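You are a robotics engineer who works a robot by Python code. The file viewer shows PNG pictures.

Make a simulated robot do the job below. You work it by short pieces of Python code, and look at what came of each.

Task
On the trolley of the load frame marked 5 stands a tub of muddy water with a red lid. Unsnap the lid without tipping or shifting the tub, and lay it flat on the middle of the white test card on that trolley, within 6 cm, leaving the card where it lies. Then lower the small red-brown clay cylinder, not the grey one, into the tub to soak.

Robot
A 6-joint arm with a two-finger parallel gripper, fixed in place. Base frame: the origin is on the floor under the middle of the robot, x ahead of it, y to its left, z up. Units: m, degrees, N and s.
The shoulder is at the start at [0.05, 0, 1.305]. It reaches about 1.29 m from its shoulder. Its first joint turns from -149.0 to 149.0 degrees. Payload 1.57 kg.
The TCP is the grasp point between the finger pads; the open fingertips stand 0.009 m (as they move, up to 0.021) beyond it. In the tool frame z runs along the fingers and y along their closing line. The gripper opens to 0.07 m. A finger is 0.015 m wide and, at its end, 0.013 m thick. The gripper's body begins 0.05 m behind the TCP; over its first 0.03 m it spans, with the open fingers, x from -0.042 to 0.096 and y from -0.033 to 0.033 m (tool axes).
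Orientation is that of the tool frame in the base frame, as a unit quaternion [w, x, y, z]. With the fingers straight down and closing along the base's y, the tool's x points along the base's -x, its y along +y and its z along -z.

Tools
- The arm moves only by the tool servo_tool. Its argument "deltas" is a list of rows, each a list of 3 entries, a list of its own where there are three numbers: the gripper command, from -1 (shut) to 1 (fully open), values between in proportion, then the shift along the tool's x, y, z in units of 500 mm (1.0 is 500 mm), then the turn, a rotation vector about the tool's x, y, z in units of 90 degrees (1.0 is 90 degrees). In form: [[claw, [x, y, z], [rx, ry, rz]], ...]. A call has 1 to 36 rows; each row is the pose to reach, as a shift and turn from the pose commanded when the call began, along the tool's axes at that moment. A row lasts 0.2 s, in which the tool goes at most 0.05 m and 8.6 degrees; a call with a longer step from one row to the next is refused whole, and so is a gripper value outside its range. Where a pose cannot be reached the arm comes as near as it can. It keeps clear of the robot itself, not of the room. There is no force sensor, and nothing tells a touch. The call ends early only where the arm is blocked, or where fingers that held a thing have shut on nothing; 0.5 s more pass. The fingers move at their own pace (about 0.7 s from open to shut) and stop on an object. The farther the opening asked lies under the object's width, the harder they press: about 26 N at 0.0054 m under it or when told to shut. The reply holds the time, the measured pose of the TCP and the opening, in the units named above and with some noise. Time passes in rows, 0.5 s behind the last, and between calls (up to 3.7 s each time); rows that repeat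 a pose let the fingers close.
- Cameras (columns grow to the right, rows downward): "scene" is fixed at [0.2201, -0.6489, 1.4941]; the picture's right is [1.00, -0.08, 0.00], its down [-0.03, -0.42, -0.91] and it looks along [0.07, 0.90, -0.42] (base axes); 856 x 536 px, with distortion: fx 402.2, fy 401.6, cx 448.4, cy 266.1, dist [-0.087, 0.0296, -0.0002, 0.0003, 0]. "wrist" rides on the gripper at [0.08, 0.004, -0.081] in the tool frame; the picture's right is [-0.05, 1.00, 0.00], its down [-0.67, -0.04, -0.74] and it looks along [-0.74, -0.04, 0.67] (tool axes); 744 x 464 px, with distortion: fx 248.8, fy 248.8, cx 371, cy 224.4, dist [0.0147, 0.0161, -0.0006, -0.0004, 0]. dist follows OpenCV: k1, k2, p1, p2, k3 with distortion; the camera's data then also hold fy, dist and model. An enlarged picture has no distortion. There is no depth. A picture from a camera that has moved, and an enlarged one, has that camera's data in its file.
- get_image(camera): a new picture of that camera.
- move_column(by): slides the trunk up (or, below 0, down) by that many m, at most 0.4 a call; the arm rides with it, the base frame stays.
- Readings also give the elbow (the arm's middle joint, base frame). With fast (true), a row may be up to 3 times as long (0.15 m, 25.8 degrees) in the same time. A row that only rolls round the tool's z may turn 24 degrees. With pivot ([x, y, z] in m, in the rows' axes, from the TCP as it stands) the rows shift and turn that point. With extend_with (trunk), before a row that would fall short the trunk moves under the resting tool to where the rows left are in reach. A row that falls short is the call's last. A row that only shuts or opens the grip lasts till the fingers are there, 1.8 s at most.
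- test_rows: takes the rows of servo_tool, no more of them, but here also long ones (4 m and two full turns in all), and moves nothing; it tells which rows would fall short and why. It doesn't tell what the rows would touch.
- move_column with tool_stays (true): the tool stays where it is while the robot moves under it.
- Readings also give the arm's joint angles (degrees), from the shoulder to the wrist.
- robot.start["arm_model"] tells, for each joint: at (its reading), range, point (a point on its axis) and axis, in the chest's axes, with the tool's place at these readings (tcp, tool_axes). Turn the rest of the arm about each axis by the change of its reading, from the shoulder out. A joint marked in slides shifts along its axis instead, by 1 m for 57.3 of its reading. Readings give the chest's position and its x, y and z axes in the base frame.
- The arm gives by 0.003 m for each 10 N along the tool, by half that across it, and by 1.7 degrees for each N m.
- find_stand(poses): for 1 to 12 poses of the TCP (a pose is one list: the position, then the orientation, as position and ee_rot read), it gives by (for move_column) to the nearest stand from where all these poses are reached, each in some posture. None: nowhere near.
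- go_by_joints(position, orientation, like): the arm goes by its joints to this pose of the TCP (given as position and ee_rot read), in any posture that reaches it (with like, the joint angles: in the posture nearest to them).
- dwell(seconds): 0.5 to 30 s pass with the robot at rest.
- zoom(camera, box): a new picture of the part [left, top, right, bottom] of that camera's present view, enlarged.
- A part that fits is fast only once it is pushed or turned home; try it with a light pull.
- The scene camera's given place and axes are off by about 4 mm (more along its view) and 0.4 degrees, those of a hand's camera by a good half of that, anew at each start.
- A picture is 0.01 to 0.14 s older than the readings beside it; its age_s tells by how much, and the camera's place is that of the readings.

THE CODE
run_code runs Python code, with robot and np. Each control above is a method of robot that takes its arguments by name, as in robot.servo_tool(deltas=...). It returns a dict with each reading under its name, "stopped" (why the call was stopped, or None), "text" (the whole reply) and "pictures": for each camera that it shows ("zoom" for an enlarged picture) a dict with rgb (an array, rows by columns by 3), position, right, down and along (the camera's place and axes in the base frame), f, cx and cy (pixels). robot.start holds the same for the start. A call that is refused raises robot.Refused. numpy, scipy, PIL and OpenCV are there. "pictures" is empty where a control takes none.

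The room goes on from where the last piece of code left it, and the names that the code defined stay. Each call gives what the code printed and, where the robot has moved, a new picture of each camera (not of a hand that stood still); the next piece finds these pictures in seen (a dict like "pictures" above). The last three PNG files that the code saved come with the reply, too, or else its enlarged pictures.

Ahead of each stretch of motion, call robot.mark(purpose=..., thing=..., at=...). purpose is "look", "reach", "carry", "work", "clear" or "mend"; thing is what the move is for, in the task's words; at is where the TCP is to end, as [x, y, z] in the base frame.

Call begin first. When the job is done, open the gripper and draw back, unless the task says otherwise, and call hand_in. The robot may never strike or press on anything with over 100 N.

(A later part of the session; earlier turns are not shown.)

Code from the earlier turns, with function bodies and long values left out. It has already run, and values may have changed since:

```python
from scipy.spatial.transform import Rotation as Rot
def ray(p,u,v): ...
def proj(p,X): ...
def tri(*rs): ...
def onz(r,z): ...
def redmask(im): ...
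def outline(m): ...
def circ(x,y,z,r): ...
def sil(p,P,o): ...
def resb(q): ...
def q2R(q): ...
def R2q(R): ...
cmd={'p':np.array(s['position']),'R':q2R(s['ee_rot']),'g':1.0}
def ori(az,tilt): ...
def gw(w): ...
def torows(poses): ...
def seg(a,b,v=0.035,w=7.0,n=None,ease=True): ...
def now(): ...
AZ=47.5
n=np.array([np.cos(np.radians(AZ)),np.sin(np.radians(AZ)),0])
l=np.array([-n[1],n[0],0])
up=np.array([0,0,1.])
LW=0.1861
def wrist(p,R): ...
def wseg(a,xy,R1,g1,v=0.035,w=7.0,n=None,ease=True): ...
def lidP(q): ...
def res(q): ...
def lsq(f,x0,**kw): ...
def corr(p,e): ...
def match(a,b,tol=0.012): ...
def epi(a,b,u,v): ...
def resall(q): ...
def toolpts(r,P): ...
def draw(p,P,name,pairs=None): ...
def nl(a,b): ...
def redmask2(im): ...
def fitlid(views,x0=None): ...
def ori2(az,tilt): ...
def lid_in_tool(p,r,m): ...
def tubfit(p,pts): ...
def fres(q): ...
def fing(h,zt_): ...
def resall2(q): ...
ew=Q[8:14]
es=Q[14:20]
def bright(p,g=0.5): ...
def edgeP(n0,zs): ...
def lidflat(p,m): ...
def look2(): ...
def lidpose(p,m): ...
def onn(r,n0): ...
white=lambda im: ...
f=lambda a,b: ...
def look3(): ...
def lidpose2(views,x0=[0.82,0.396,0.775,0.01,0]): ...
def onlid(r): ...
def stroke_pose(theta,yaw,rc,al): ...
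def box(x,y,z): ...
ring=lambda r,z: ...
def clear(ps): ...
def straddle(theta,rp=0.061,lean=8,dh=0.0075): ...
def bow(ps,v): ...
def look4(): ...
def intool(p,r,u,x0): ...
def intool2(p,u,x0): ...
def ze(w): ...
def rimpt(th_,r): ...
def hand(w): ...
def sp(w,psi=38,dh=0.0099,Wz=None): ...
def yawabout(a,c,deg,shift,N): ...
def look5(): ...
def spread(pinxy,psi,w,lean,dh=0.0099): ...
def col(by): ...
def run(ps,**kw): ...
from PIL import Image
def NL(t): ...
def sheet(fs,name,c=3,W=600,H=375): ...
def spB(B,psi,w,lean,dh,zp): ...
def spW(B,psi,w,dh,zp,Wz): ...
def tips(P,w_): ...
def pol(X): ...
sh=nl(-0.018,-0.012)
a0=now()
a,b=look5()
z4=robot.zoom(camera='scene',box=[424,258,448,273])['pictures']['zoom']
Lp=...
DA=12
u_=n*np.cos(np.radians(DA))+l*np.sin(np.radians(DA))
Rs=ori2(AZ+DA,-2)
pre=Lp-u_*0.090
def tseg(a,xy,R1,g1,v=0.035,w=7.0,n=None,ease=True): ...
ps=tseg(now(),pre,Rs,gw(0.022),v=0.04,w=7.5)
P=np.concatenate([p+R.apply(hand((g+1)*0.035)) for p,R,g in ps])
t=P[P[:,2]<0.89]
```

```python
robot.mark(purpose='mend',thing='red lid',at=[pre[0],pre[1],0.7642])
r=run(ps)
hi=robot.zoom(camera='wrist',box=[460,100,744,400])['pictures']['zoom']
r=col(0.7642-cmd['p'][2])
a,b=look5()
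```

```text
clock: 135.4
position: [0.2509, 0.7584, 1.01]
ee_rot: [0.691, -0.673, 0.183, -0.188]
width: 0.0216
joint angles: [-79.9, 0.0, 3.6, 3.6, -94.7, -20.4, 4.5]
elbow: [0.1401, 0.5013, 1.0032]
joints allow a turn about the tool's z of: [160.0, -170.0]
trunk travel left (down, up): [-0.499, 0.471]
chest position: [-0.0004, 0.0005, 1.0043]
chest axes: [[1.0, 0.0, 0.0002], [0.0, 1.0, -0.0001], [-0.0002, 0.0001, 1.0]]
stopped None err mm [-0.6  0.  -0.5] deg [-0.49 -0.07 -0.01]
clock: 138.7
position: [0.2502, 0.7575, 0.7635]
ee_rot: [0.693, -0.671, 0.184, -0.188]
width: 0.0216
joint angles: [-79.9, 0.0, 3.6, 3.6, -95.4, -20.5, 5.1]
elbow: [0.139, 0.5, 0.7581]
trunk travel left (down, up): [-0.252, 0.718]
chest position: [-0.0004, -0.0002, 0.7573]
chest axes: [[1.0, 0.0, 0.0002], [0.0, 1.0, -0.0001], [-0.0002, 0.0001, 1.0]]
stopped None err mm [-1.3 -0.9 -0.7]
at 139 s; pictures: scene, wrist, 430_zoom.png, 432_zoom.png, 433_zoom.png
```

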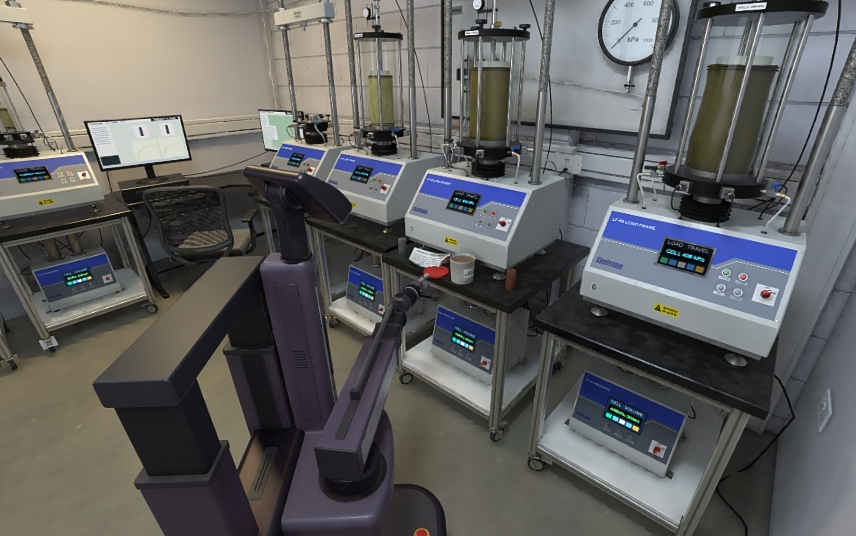

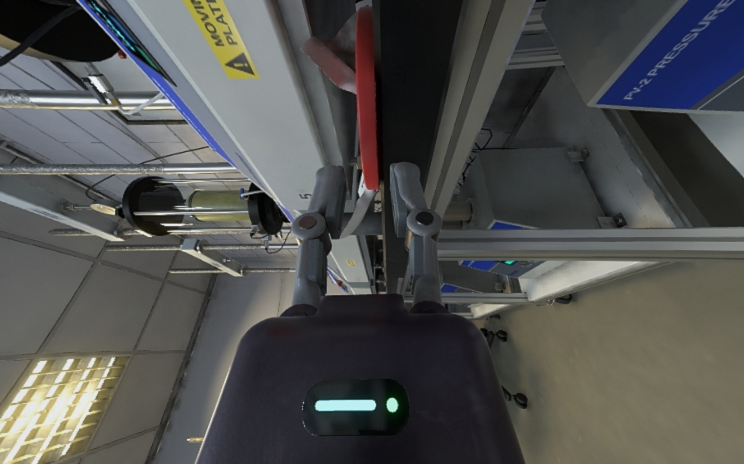

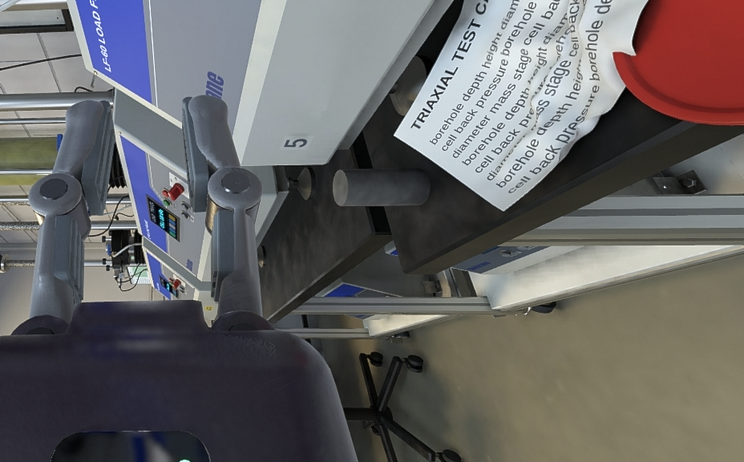

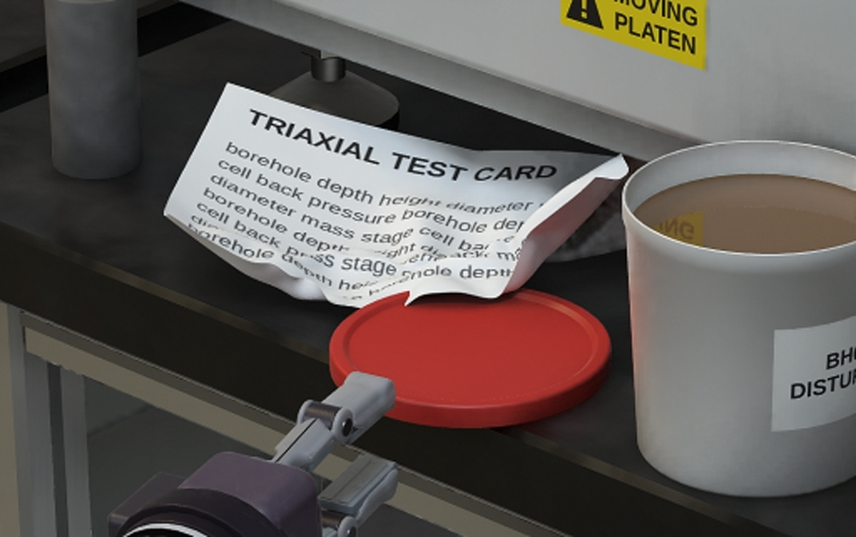

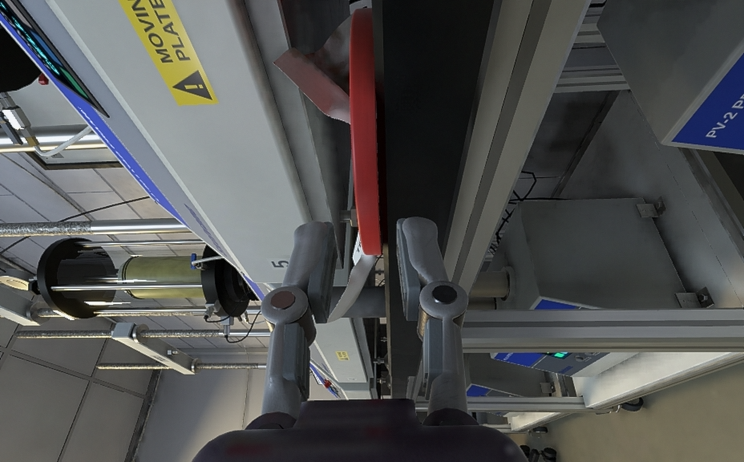

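```python
gp=Lp-u_*0.0655;gp[2]=cmd['p'][2]
ps=seg(now(),(gp,Rs,gw(0.020)),n=3)+[(gp,Rs,gw(0.003))]
robot.mark(purpose='mend',thing='red lid',at=gp.tolist())
r=run(ps)
def look6(): return robot.zoom(camera='scene',box=[395,240,470,288])['pictures']['zoom'],robot.zoom(camera='wrist',box=[220,0,520,220])['pictures']['zoom']
a,b=look6()
```

```text
clock: 144.6
position: [0.2639, 0.779, 0.7629]
ee_rot: [0.693, -0.672, 0.183, -0.189]
width: 0.0094
joint angles: [-79.1, 0.0, 4.3, 4.3, -95.4, -19.7, 5.1]
elbow: [0.1486, 0.521, 0.761]
joints allow a turn about the tool's z of: [160.0, -170.0]
trunk travel left (down, up): [-0.252, 0.718]
chest position: [-0.0005, -0.0002, 0.7573]
chest axes: [[1.0, 0.0, 0.0002], [0.0, 1.0, 0.0], [-0.0002, 0.0, 1.0]]
stopped None err mm [ 0.  -0.5 -1.3] deg [-0.23 -0.01 -0.02]
at 145 s; pictures: scene, wrist, 436_zoom.png, 437_zoom.png
```

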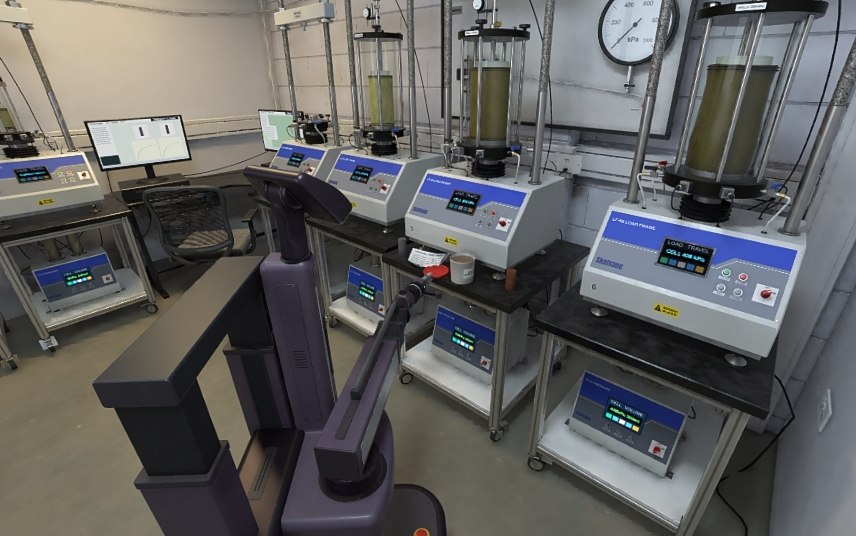

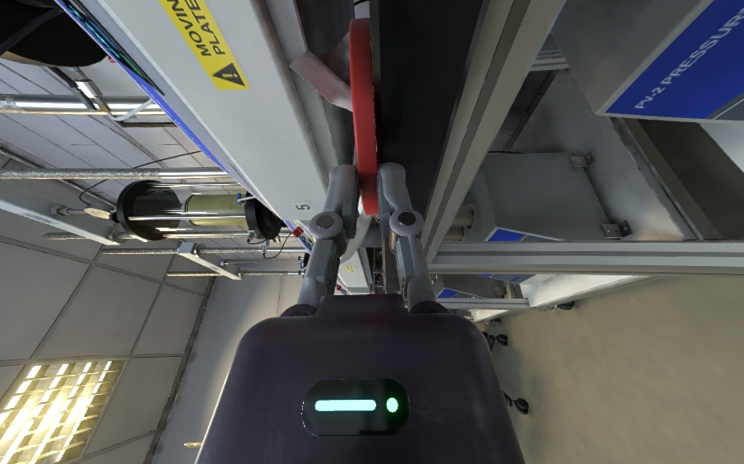

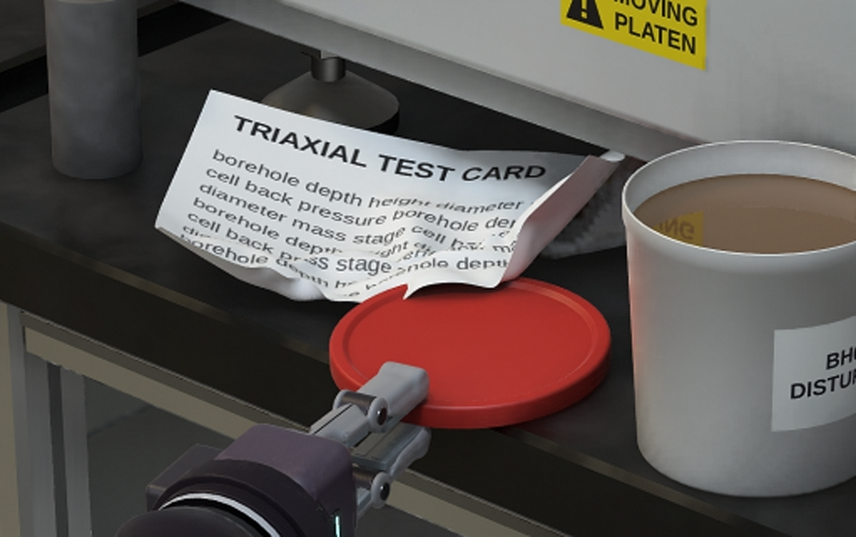

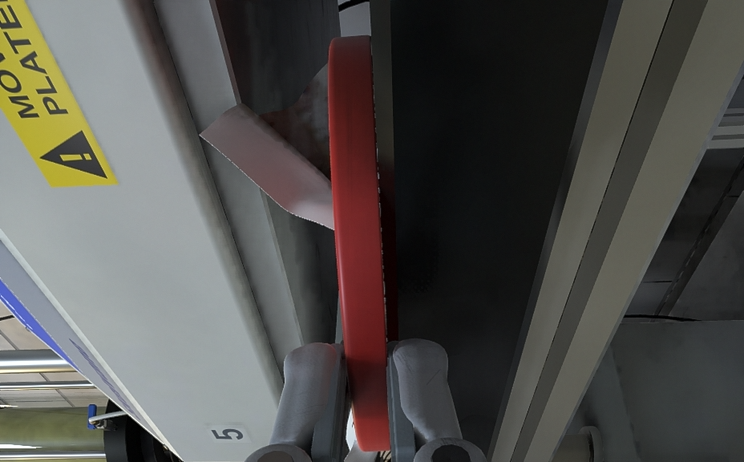

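```python
V=nl(0.833,0.389);Wz=wrist(cmd['p'],cmd['R'])[2];p0=cmd['p'].copy();g_=cmd['g']
def side(xy,da,sl,g,roll=0):
    R=ori2(AZ+da,sl)*Rot.from_rotvec([0,0,roll],degrees=True);return np.array([xy[0],xy[1],Wz+R.apply([0,0,LW])[2]]),R,g
ps=[];N=9
for i in range(1,N+1):
    t=i/N;t=0.5*t+0.5*(3*t*t-2*t**3);d=-36*t
    ps.append(side(V+Rot.from_rotvec(up*d,degrees=True).apply(p0-V),DA+d,-2-1.2*t,g_))
ps+=[side(ps[-1][0],DA-36,s_,g_) for s_ in (-4.2,-5)]
print(robot.test_rows(deltas=torows(ps))['text'],NL(ps[-1][0]))
robot.mark(purpose='mend',thing='red lid',at=ps[-1][0].tolist())
r=run(ps);a,b=look6()
```

```text
every row is in reach [0.7348 0.39   0.7739]
clock: 147.2
position: [0.2083, 0.8043, 0.7722]
ee_rot: [0.614, -0.567, 0.371, -0.404]
width: 0.0094
joint angles: [-90.9, 0.0, 7.2, 7.2, -95.1, -67.5, 1.9]
elbow: [0.0409, 0.6308, 0.7576]
joints allow a turn about the tool's z of: [170.0, -170.0]
trunk travel left (down, up): [-0.252, 0.718]
chest position: [-0.0005, -0.0002, 0.7573]
chest axes: [[1.0, 0.0, 0.0002], [0.0, 1.0, 0.0], [-0.0002, 0.0, 1.0]]
stopped None err mm [-0.6 -0.9 -1.7] deg [-0.35  0.04 -0.15]
at 147 s; pictures: scene, wrist, 441_zoom.png, 442_zoom.png
```

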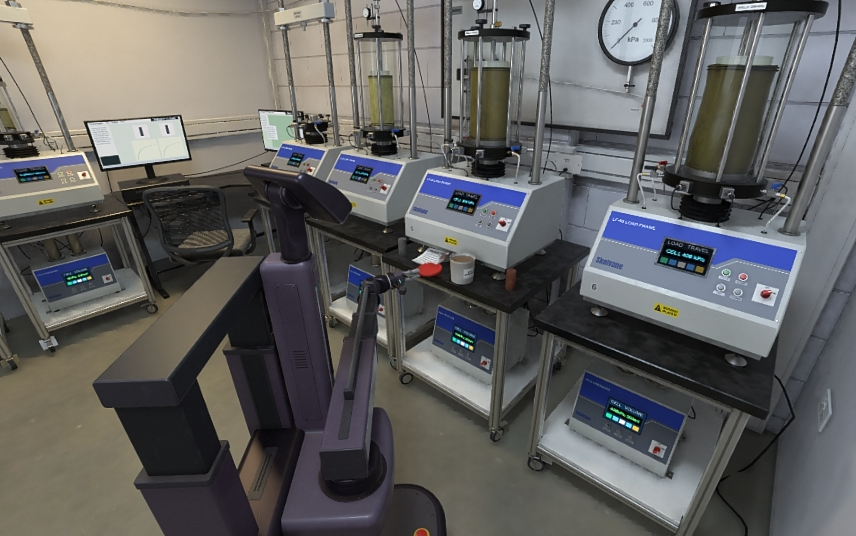

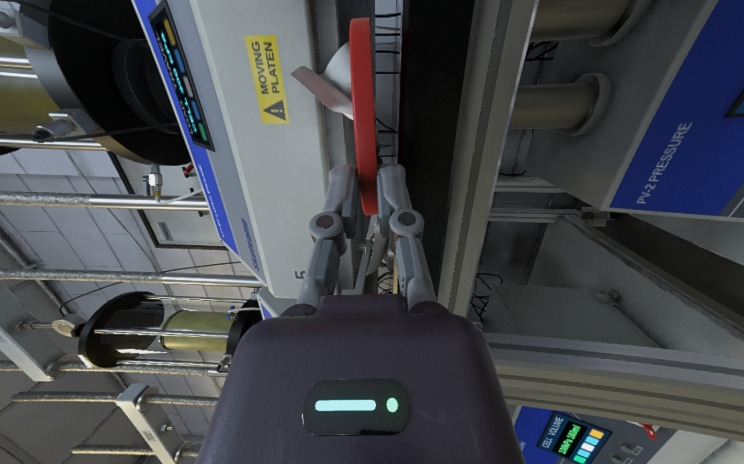

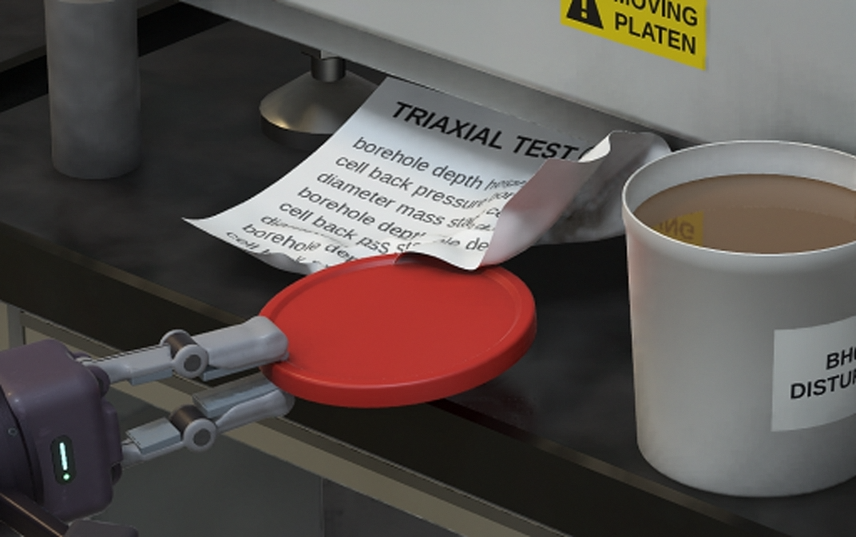

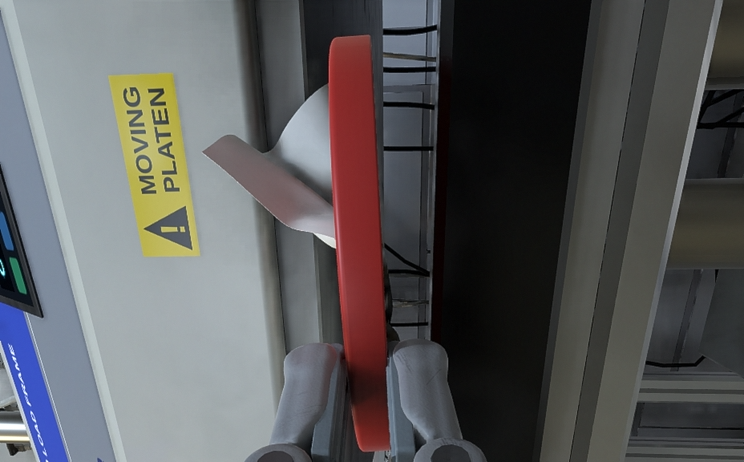

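```python
z4=robot.zoom(camera='scene',box=[418,252,448,271])['pictures']['zoom']
z1=robot.zoom(camera='wrist',box=[330,190,420,300])['pictures']['zoom']
Image.fromarray(z4['rgb']).crop((200,100,640,400)).resize((1320,900),Image.BICUBIC).save('a.png');Image.fromarray(bright(z1,0.6)['rgb']).save('b.png')
```

```text
at 148 s; pictures: a.png, b.png
```

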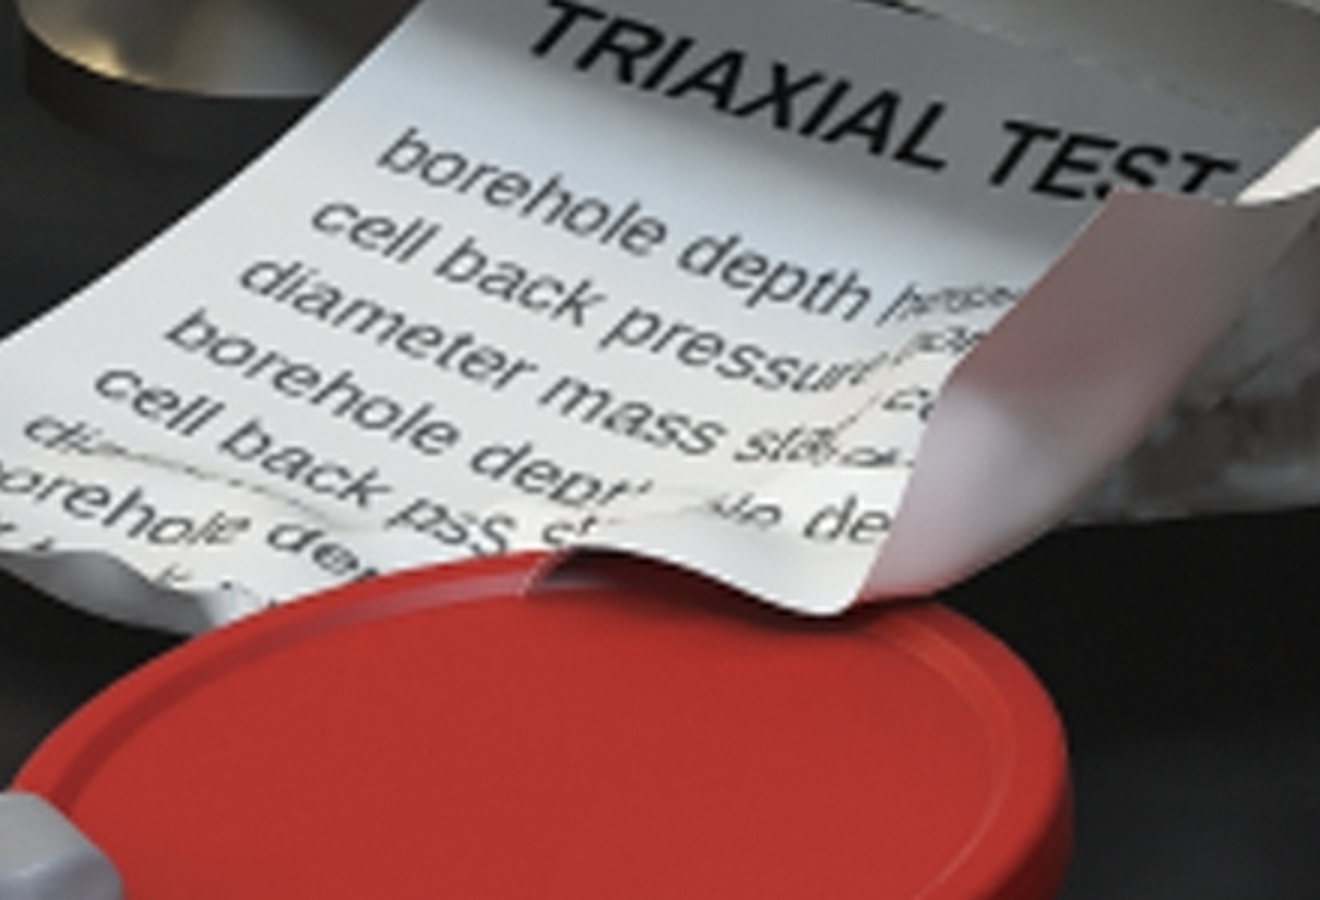

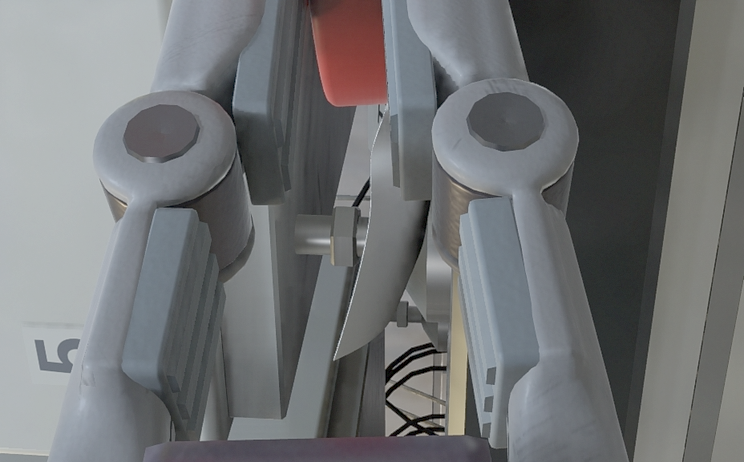

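```python
p0=cmd['p'].copy();ps=[];N=6
for i in range(1,N+1):
    t=i/N;t=0.5*t+0.5*(3*t*t-2*t**3);ps.append(side(p0+nl(-0.033,-0.004)*t,DA-36,-5-0.8*min(1,2*t),g_))
print(robot.test_rows(deltas=torows(ps))['text'])
robot.mark(purpose='mend',thing='red lid',at=ps[-1][0].tolist())
r=run(ps);a,b=look6()
```

```text
every row is in reach
clock: 149.5
position: [0.1901, 0.7768, 0.7764]
ee_rot: [0.619, -0.561, 0.369, -0.406]
width: 0.0094
joint angles: [-92.5, 0.0, 6.4, 6.4, -95.8, -69.1, 2.2]
elbow: [0.0246, 0.602, 0.7596]
joints allow a turn about the tool's z of: [170.0, -170.0]
trunk travel left (down, up): [-0.252, 0.718]
chest position: [-0.0005, -0.0002, 0.7576]
chest axes: [[1.0, 0.0, 0.0002], [0.0, 1.0, -0.0001], [-0.0002, 0.0001, 1.0]]
stopped None err mm [ 0.5 -1.4 -0.1] deg [-0.22  0.1   0.06]
at 149 s; pictures: scene, wrist, 448_zoom.png, 449_zoom.png
```

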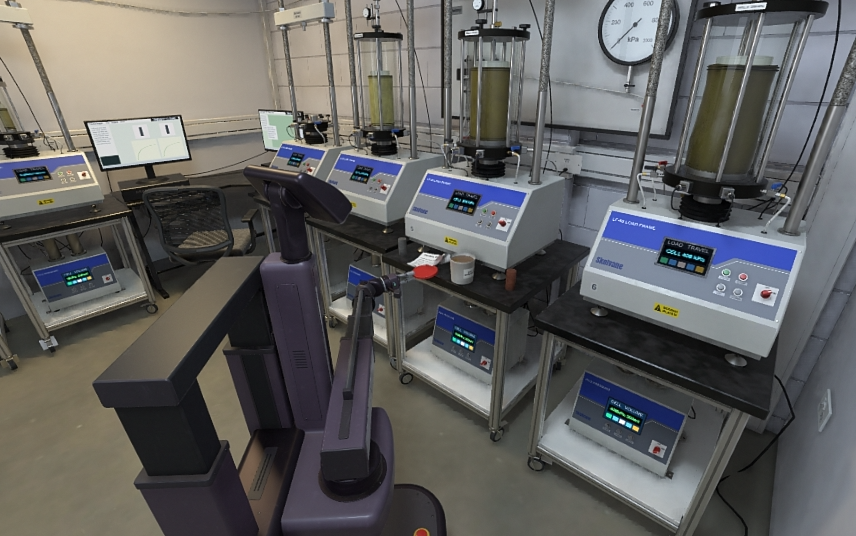

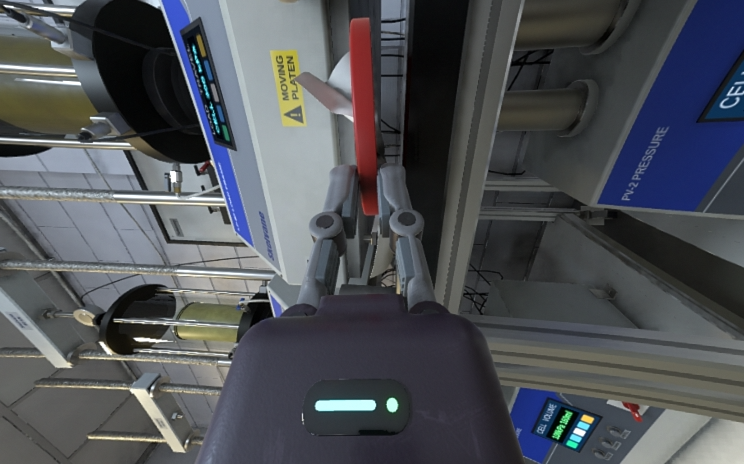

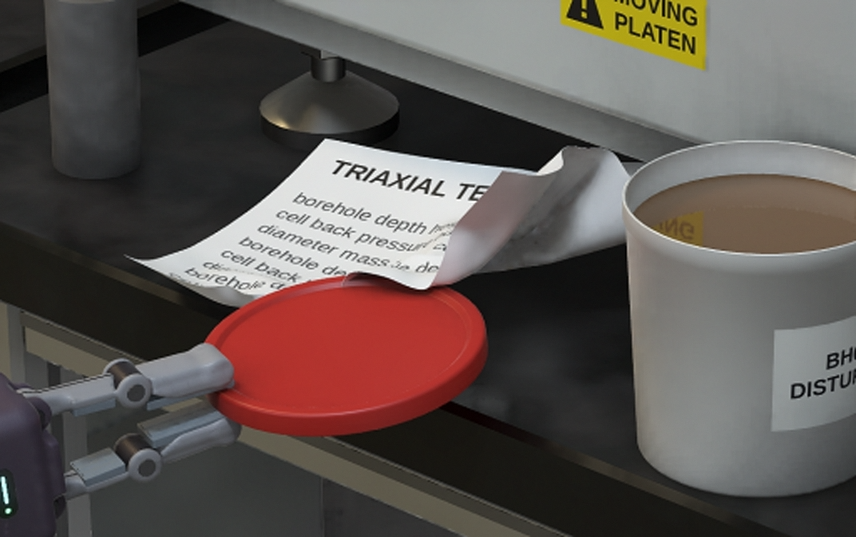

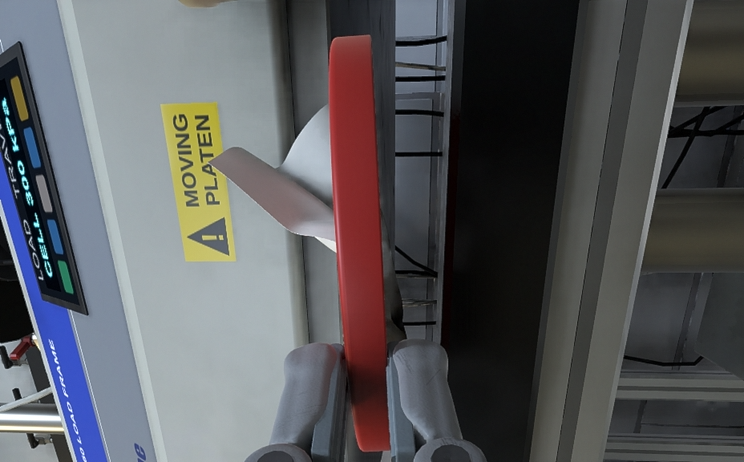

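```python
p0=cmd['p'].copy();ps=[side(p0,DA-36,-5.8,g_,roll=x_) for x_ in (4,10,17,24,28)]
robot.mark(purpose='mend',thing='red lid',at=ps[-1][0].tolist())
r=run(ps);a,b=look6();z4=robot.zoom(camera='scene',box=[412,255,442,274])['pictures']['zoom']
```

```text
clock: 151.1
position: [0.1902, 0.7771, 0.776]
ee_rot: [0.699, -0.455, 0.494, -0.246]
width: 0.0094
joint angles: [-92.4, 0.0, 6.4, 6.4, -96.0, -69.3, 30.1]
elbow: [0.0249, 0.6058, 0.7578]
joints allow a turn about the tool's z of: [140.0, -200.0]
trunk travel left (down, up): [-0.252, 0.718]
chest position: [-0.0004, -0.0001, 0.7574]
chest axes: [[1.0, 0.0, 0.0002], [0.0, 1.0, -0.0001], [-0.0002, 0.0001, 1.0]]
stopped None err mm [ 0.6 -1.1 -0.5] deg [-0.04  0.29 -0.06]
at 151 s; pictures: scene, wrist, 452_zoom.png, 453_zoom.png, 454_zoom.png
```

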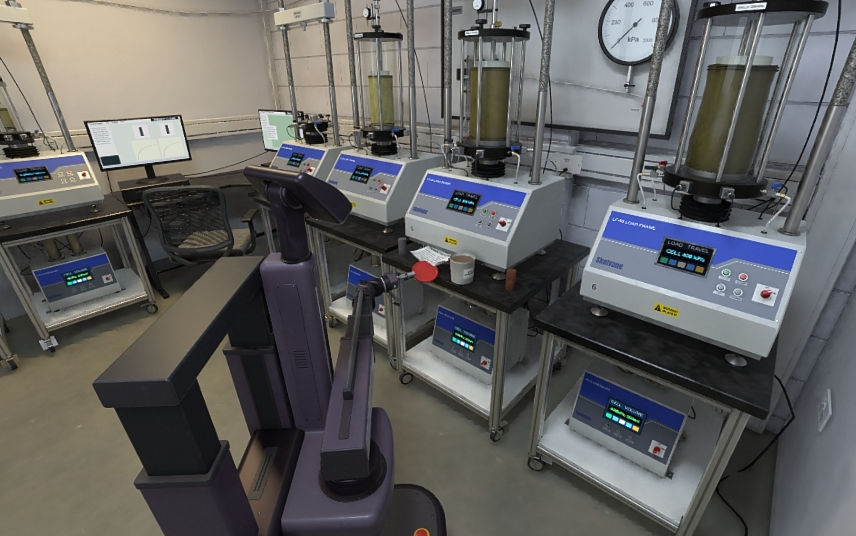

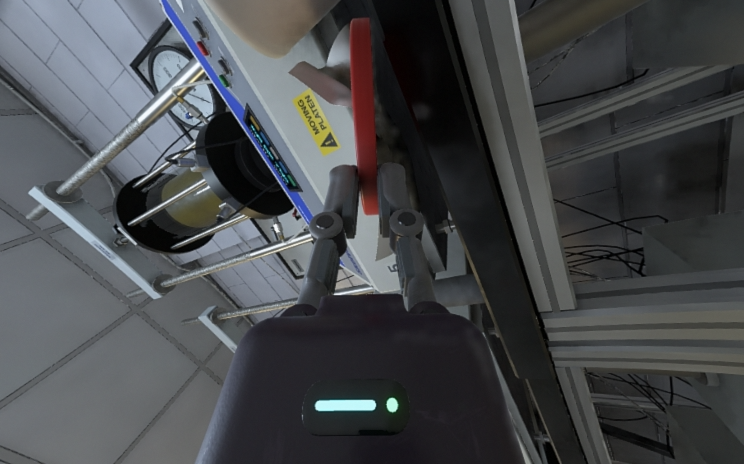

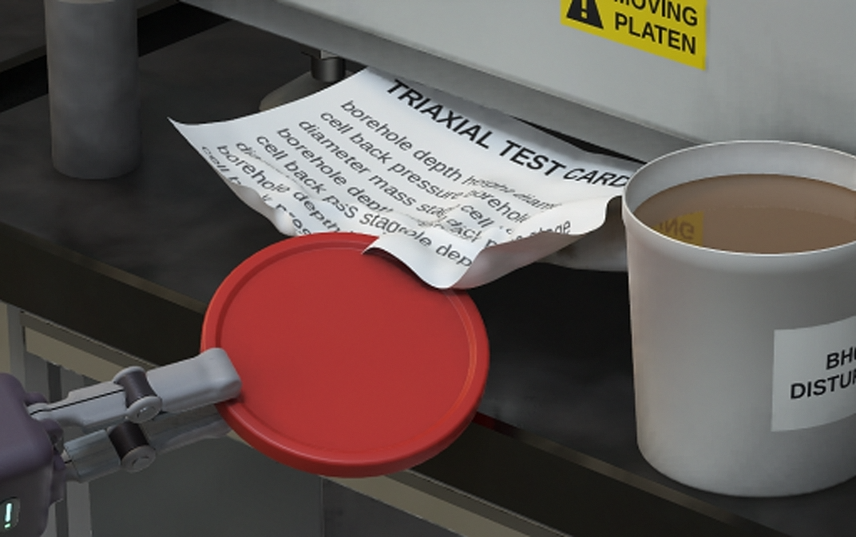

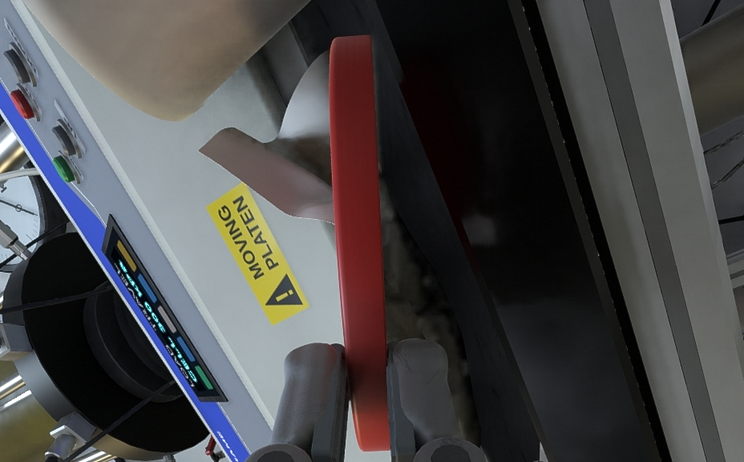

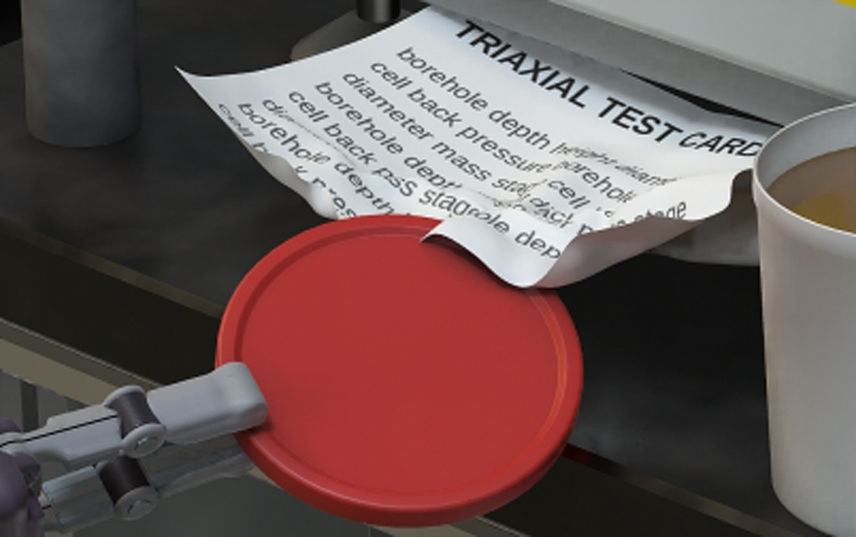

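```python
def lidpts(P,y=0.00475):
    p,R,_=P;t=np.linspace(0,2*np.pi,72);return p+R.apply(np.c_[0.052*np.cos(t),np.full(72,y),0.0655+0.052*np.sin(t)])
def lidlow(P):
    X=lidpts(P);X=X[X@n>0.782];return X[:,2].min().round(4) if len(X) else None
ps=[side(p0,DA-36,s_,g_,roll=x_) for x_,s_ in ((22,-5.8),(14,-5.6),(6,-5.4),(-1,-5.2),(-7,-5.2),(-13,-5.8),(-19,-6.8),(-24,-7.6))]
print([lidlow(P) for P in ps])
robot.mark(purpose='mend',thing='red lid',at=ps[-1][0].tolist())
r=run(ps);a,b=look6();z4=robot.zoom(camera='scene',box=[412,255,442,274])['pictures']['zoom']
```

```text
[np.float64(0.769), np.float64(0.7725), np.float64(0.777), np.float64(0.7751), np.float64(0.7697), np.float64(0.7671), np.float64(0.7665), np.float64(0.766)]
clock: 153.1
position: [0.1885, 0.7778, 0.7813]
ee_rot: [-0.529, 0.615, -0.242, 0.533]
width: 0.0094
joint angles: [-92.4, 0.0, 6.4, 6.4, -97.8, -69.2, -21.0]
elbow: [0.0243, 0.605, 0.7589]
joints allow a turn about the tool's z of: [190.0, -150.0]
trunk travel left (down, up): [-0.252, 0.718]
chest position: [-0.0005, -0.0002, 0.7574]
chest axes: [[1.0, 0.0, 0.0003], [0.0, 1.0, -0.0001], [-0.0003, 0.0001, 1.0]]
stopped None err mm [-1.1 -0.4 -1. ] deg [-0.35  0.06  0.24]
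at 153 s; pictures: scene, wrist, 457_zoom.png, 458_zoom.png, 459_zoom.png
```

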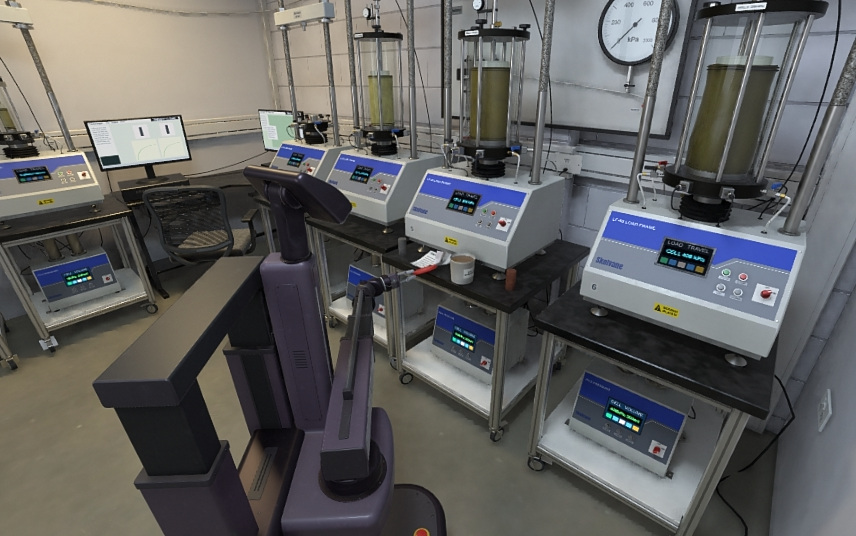

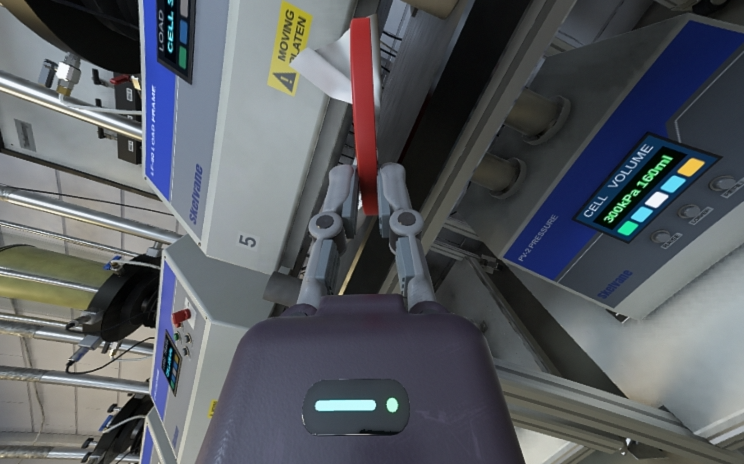

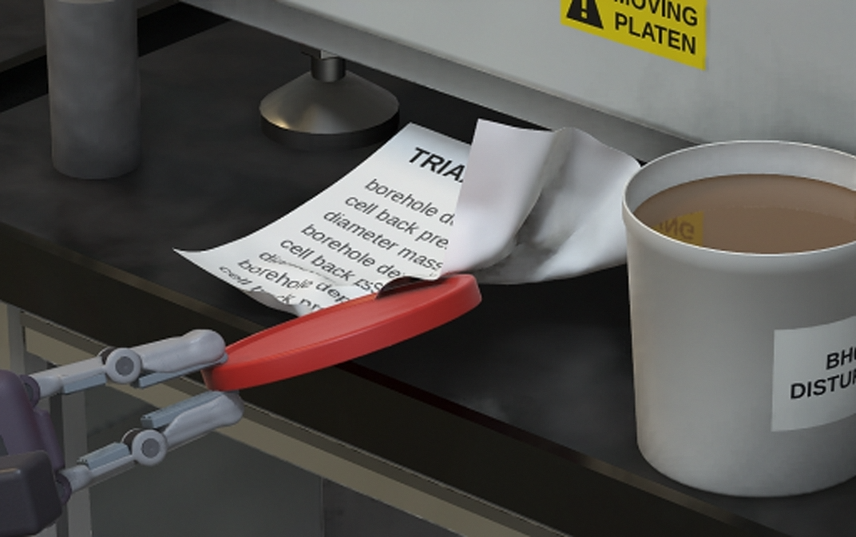

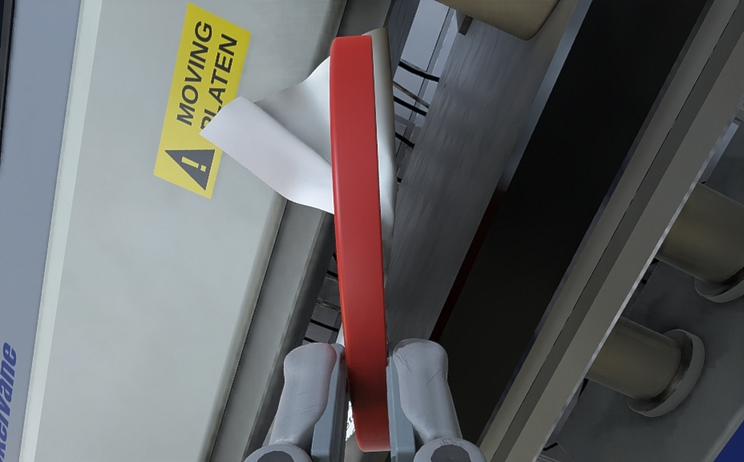

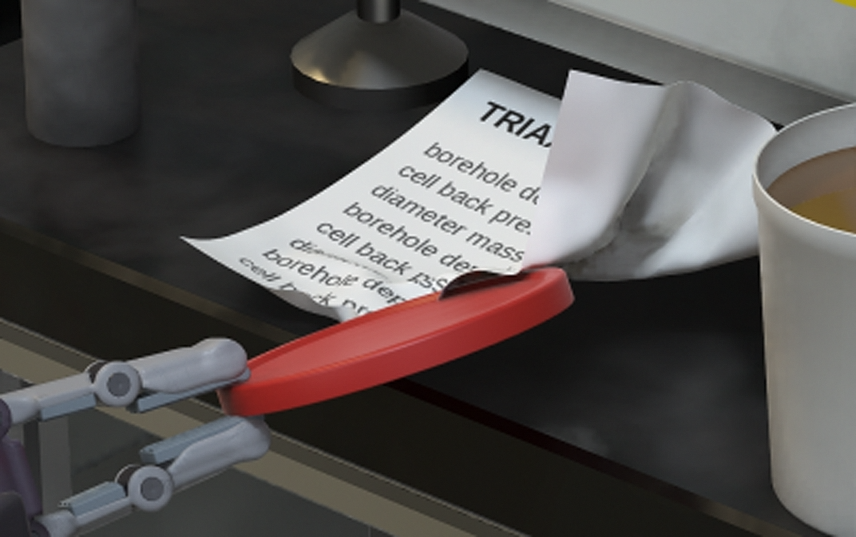

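```python
A=corr(a,es)
PP={441:([0.2083,0.8043,0.7730],[0.614,-0.567,0.371,-0.404]),448:([0.1897,0.7772,0.7760],[0.619,-0.561,0.369,-0.406]),452:([0.1897,0.7772,0.776],[0.699,-0.455,0.494,-0.246]),436:([0.2639,0.779,0.7629],[0.693,-0.672,0.183,-0.189])}
def tray(k,px):
    o,d=ray(A,*px);p,R=np.array(PP[k][0]),q2R(PP[k][1]);return R.inv().apply(o-p),R.inv().apply(d)
pts={'FL':{441:(183,218),448:(125,256),452:(168,117)},'BL':{441:(390,77),448:(325,140),452:(367,68),436:(212,91)},'T':{441:(397,102),448:(333,161),452:(390,82),436:(234,117)},'s3':{441:(477,268),448:(428,290),452:(447,289),436:(497,288)},'b':{441:(354,141),448:(294,196),452:(342,105),436:(214,155)}}
for k,v in pts.items():
    X,e=tri(*[tray(i,px) for i,px in v.items()]);print(k,np.round(X,4),np.round(e,4),NL(np.array(PP[452][0])+q2R(PP[452][1]).apply(X)))
print([(j.get('range')) for j in robot.start['arm_model']['joints']] if isinstance(robot.start['arm_model'],dict) and 'joints' in robot.start['arm_model'] else robot.start['arm_model'])
B=corr(b,ew)
for nm,pa,pb in [('flap',(479,120),(200,132)),('hump',(565,128),(330,57)),('BR',(640,163),(385,28)),('f2',(553,131),(240,97))]:
    X,e=tri(ray(A,*pa),ray(B,*pb));print(nm,NL(X),np.round(e,4),np.round(cmd['R'].inv().apply(X-cmd['p']),4))
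```

```text
FL [-0.1212 -0.0038  0.0379] [0.0037 0.0084 0.0107] [0.7734 0.4681 0.8396]
BL [-0.1139 -0.0418  0.1167] [0.0073 0.0137 0.0198 0.0298] [0.8322 0.415  0.8773]
T [-0.109  -0.0332  0.1199] [0.0044 0.0135 0.0192 0.0264] [0.8359 0.4131 0.8678]
s3 [-0.0095 -0.0087  0.1075] [0.0013 0.0016 0.0033 0.0017] [0.7994 0.3457 0.7986]
b [-0.1097 -0.0234  0.102 ] [0.0021 0.0135 0.0174 0.026 ] [0.8225 0.4247 0.8578]
{'at': [-80.6, 0.01, 4.53, 4.53, -0.04, -89.97, 80.62], 'range': [[-147.0, 147.0], [0.0, 0.0], [0.0, 18.0], [0.0, 18.0], [-164.0, 164.0], [-115.0, 115.0], [-172.0, 172.0]], 'point': [[0.0502, -0.0001, -0.1099], [0.0503, -0.0001, 0.0001], [0.122, 0.4331, 0.0002], [0.1382, 0.5309, 0.0002], [0.1382, 0.5309, 0.0002], [0.1545, 0.6296, 0.0002], [0.1545, 0.6296, -0.0648]], 'axis': [[-0.0002, 0.0001, -1.0], [0.0, 0.0, 0.0], [0.1633, 0.9866, 0.0], [0.1633, 0.9866, 0.0], [0.1633, 0.9866, 0.0], [0.9866, -0.1633, 0.0005], [0.0006, 0.0006, -1.0]], 'slides': [False, False, True, True, False, False, False], 'tcp': [0.1546, 0.6297, -0.1859], 'tool_axes': [[-1.0, 0.0003, -0.0006], [0.0003, 1.0, 0.0006], [0.0006, 0.0006, -1.0]]}
flap [0.8191 0.3424 0.86  ] [0.0004 0.0004] [ 0.0174 -0.0585  0.134 ]
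hump [0.8391 0.3094 0.8421] [0.0168 0.0168] [ 0.0286 -0.0295  0.1631]
BR [0.8545 0.2886 0.828 ] [0.0169 0.0169] [ 0.0334 -0.0088  0.1836]
f2 [0.8388 0.3242 0.8544] [0.0008 0.0008] [ 0.0216 -0.0469  0.1585]
at 153 s; pictures: none, as the robot has not moved
```

```python
Vt=np.array([-0.039,0,0.090])
def sideV(Vxy,da,sl,roll):
    p,R,g=side([0,0],da,sl,g_,roll);o=R.apply(Vt);return side(Vxy-o,da,sl,g_,roll)
S=dict(V=cmd['p']+cmd['R'].apply(Vt),da=DA-36,sl=-7.6,ro=-24);print(NL(S['V']))
def goV(V,da,sl,ro,N=None,fr=None):
    if N is None: N=int(np.ceil(1.25*max(np.hypot(da-S['da'],ro-S['ro'])/8.0,np.linalg.norm((V-S['V'])[:2])/0.02,2)))
    out=[]
    for i in range(1,N+1):
        t=i/N;t=0.5*t+0.5*(3*t*t-2*t**3)
        out.append(sideV(S['V']+(V-S['V'])*t,S['da']+(da-S['da'])*t,S['sl']+(sl-S['sl'])*t,S['ro']+(ro-S['ro'])*t))
    return out,dict(V=V,da=da,sl=sl,ro=ro)
ps,S1=goV(nl(0.785,0.40),5,-6.8,30)
print(len(ps),[lidlow(P) for P in ps],robot.test_rows(deltas=torows(ps))['text'])
robot.mark(purpose='mend',thing='red lid',at=ps[-1][0].tolist())
r=run(ps);S=S1;a,b=look6()
```

```text
[0.7997 0.3814 0.7785]
10 [np.float64(0.7686), np.float64(0.7729), np.float64(0.7774), np.float64(0.7832), np.float64(0.7861), np.float64(0.7791), np.float64(0.7727), np.float64(0.7678), np.float64(0.7629), np.float64(0.7591)] every row is in reach
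clock: 155.6
position: [0.2095, 0.7575, 0.7792]
ee_rot: [0.744, -0.554, 0.37, -0.047]
width: 0.0094
joint angles: [-85.6, 0.0, 3.8, 3.8, -101.9, -33.6, 40.0]
elbow: [0.0883, 0.5118, 0.7587]
joints allow a turn about the tool's z of: [130.0, -210.0]
trunk travel left (down, up): [-0.252, 0.718]
chest position: [-0.0002, -0.0003, 0.7579]
chest axes: [[1.0, 0.0, 0.0003], [0.0, 1.0, 0.0], [-0.0003, 0.0, 1.0]]
stopped None err mm [ 0.3 -1.9 -0.5] deg [-0.39  0.06  0.14]
at 156 s; pictures: scene, wrist, 463_zoom.png, 464_zoom.png
```

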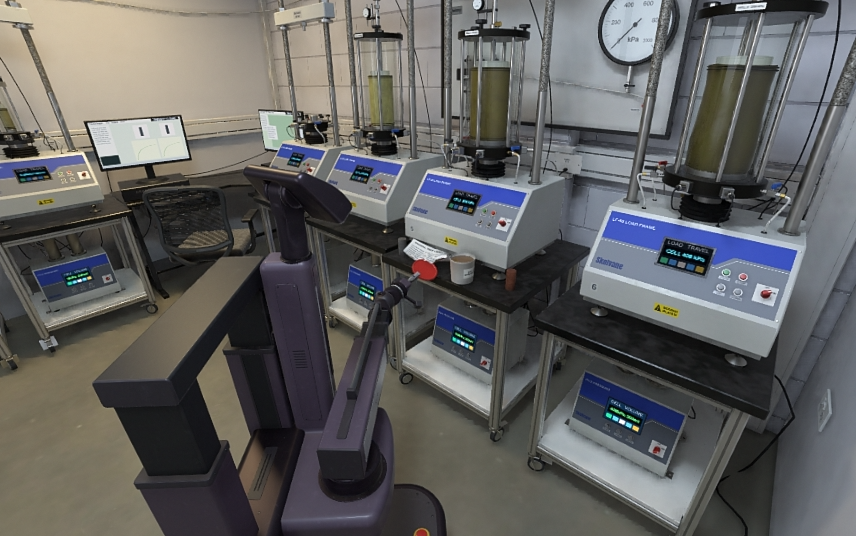

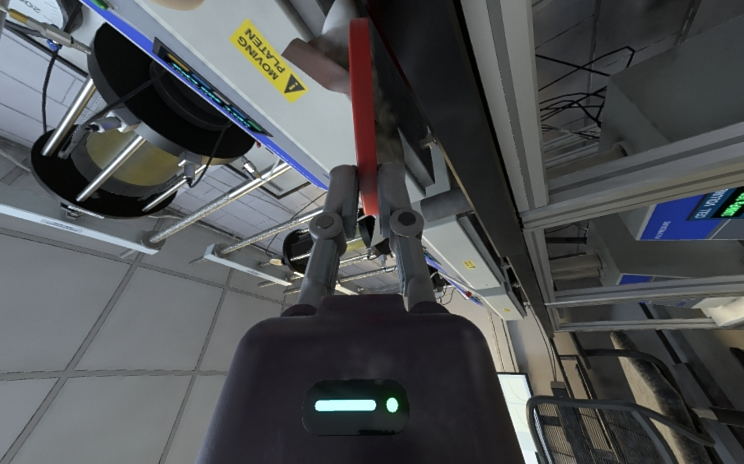

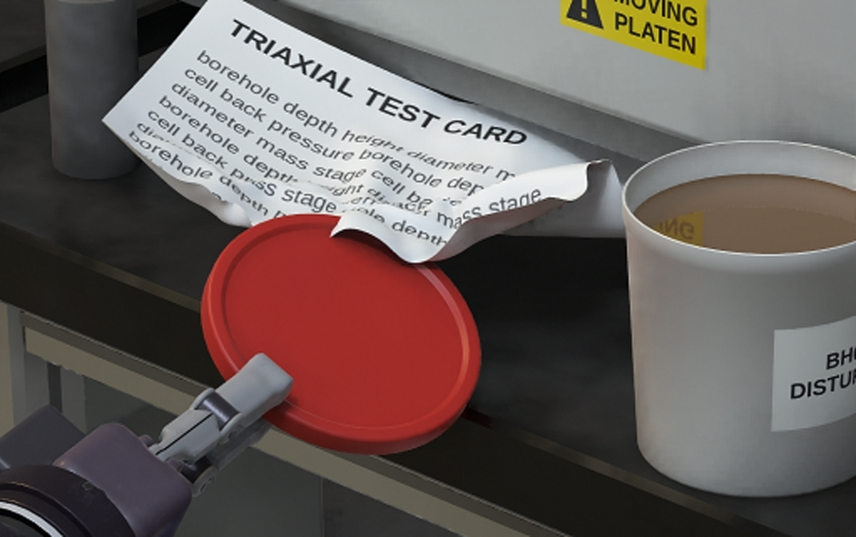

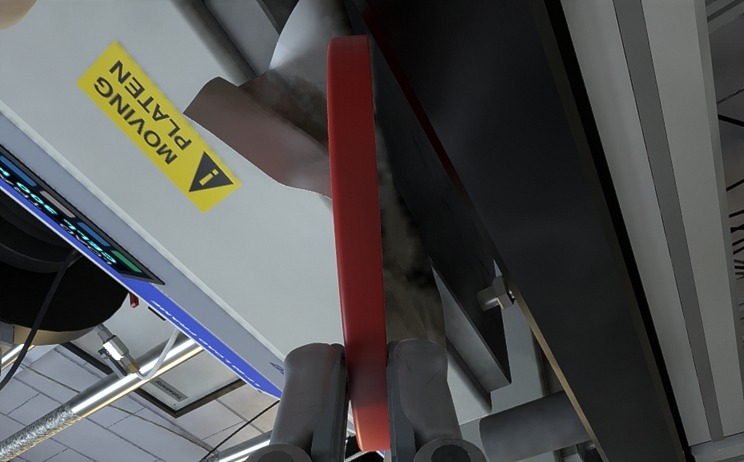

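```python
def look7(): return robot.zoom(camera='scene',box=[390,230,475,284])['pictures']['zoom']
c=look7();C=corr(c,es)
V3=cmd['p']+cmd['R'].apply(Vt);print(NL(V3))
A=corr(a,es)
def onsph(r,c,d):
    o,v=r;b_=v@(o-c);q=b_*b_-((o-c)@(o-c)-d*d);s=np.sqrt(max(q,0));return [NL(o+v*(-b_+k*s)) for k in (-1,1)],q>0
print('T',onsph(ray(A,234,22),V3,np.hypot(0.088,0.137)*0.98))
print('FL',onsph(ray(A,103,121),V3,0.097))
print('D',onsph(ray(A,524,136),V3,np.hypot(0.04,0.133)*0.97))
B=corr(b,ew);X,e=tri(ray(A,553,197),ray(B,184,112));print(NL(X),e)
```

```text
[0.785  0.4    0.8098]
T ([array([0.6984, 0.3487, 0.9336]), array([0.8846, 0.5226, 0.8322])], np.True_)
FL ([array([0.7152, 0.4293, 0.8704]), array([0.7807, 0.4945, 0.8313])], np.True_)
D ([array([0.7768, 0.2869, 0.8824]), array([0.9196, 0.4027, 0.8037])], np.True_)
[0.8293 0.3168 0.8333] [np.float64(0.0008326324770990685), np.float64(0.0008326324770989144)]
at 156 s; pictures: 466_zoom.png
```

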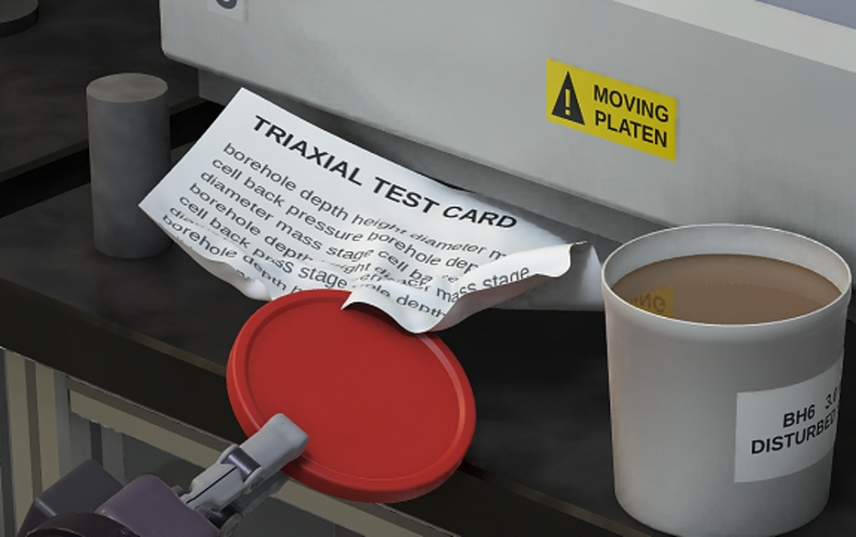

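```python
w=robot.get_image(camera='wrist')['pictures']['wrist'];wc=corr(w,ew)
def lineint(r1,r2):
    # edge parallel to l: intersect in the n-z plane
    (o1,d1),(o2,d2)=r1,r2;f=lambda v:np.array([v@n,v[2]])
    t=np.linalg.solve(np.c_[f(d1),-f(d2)],f(o2)-f(o1));return np.round(f(o1)+f(d1)*t[0],4)
P=np.array([nl(nn,ll)+up*zz for ll in np.linspace(0.25,0.6,36) for nn,zz in ((0.894,0.82),(0.905,0.80))])
draw(C,P,'a.png');draw(bright(B,0.7),P,'b.png')
```

```text
at 156 s; pictures: a.png, b.png
```

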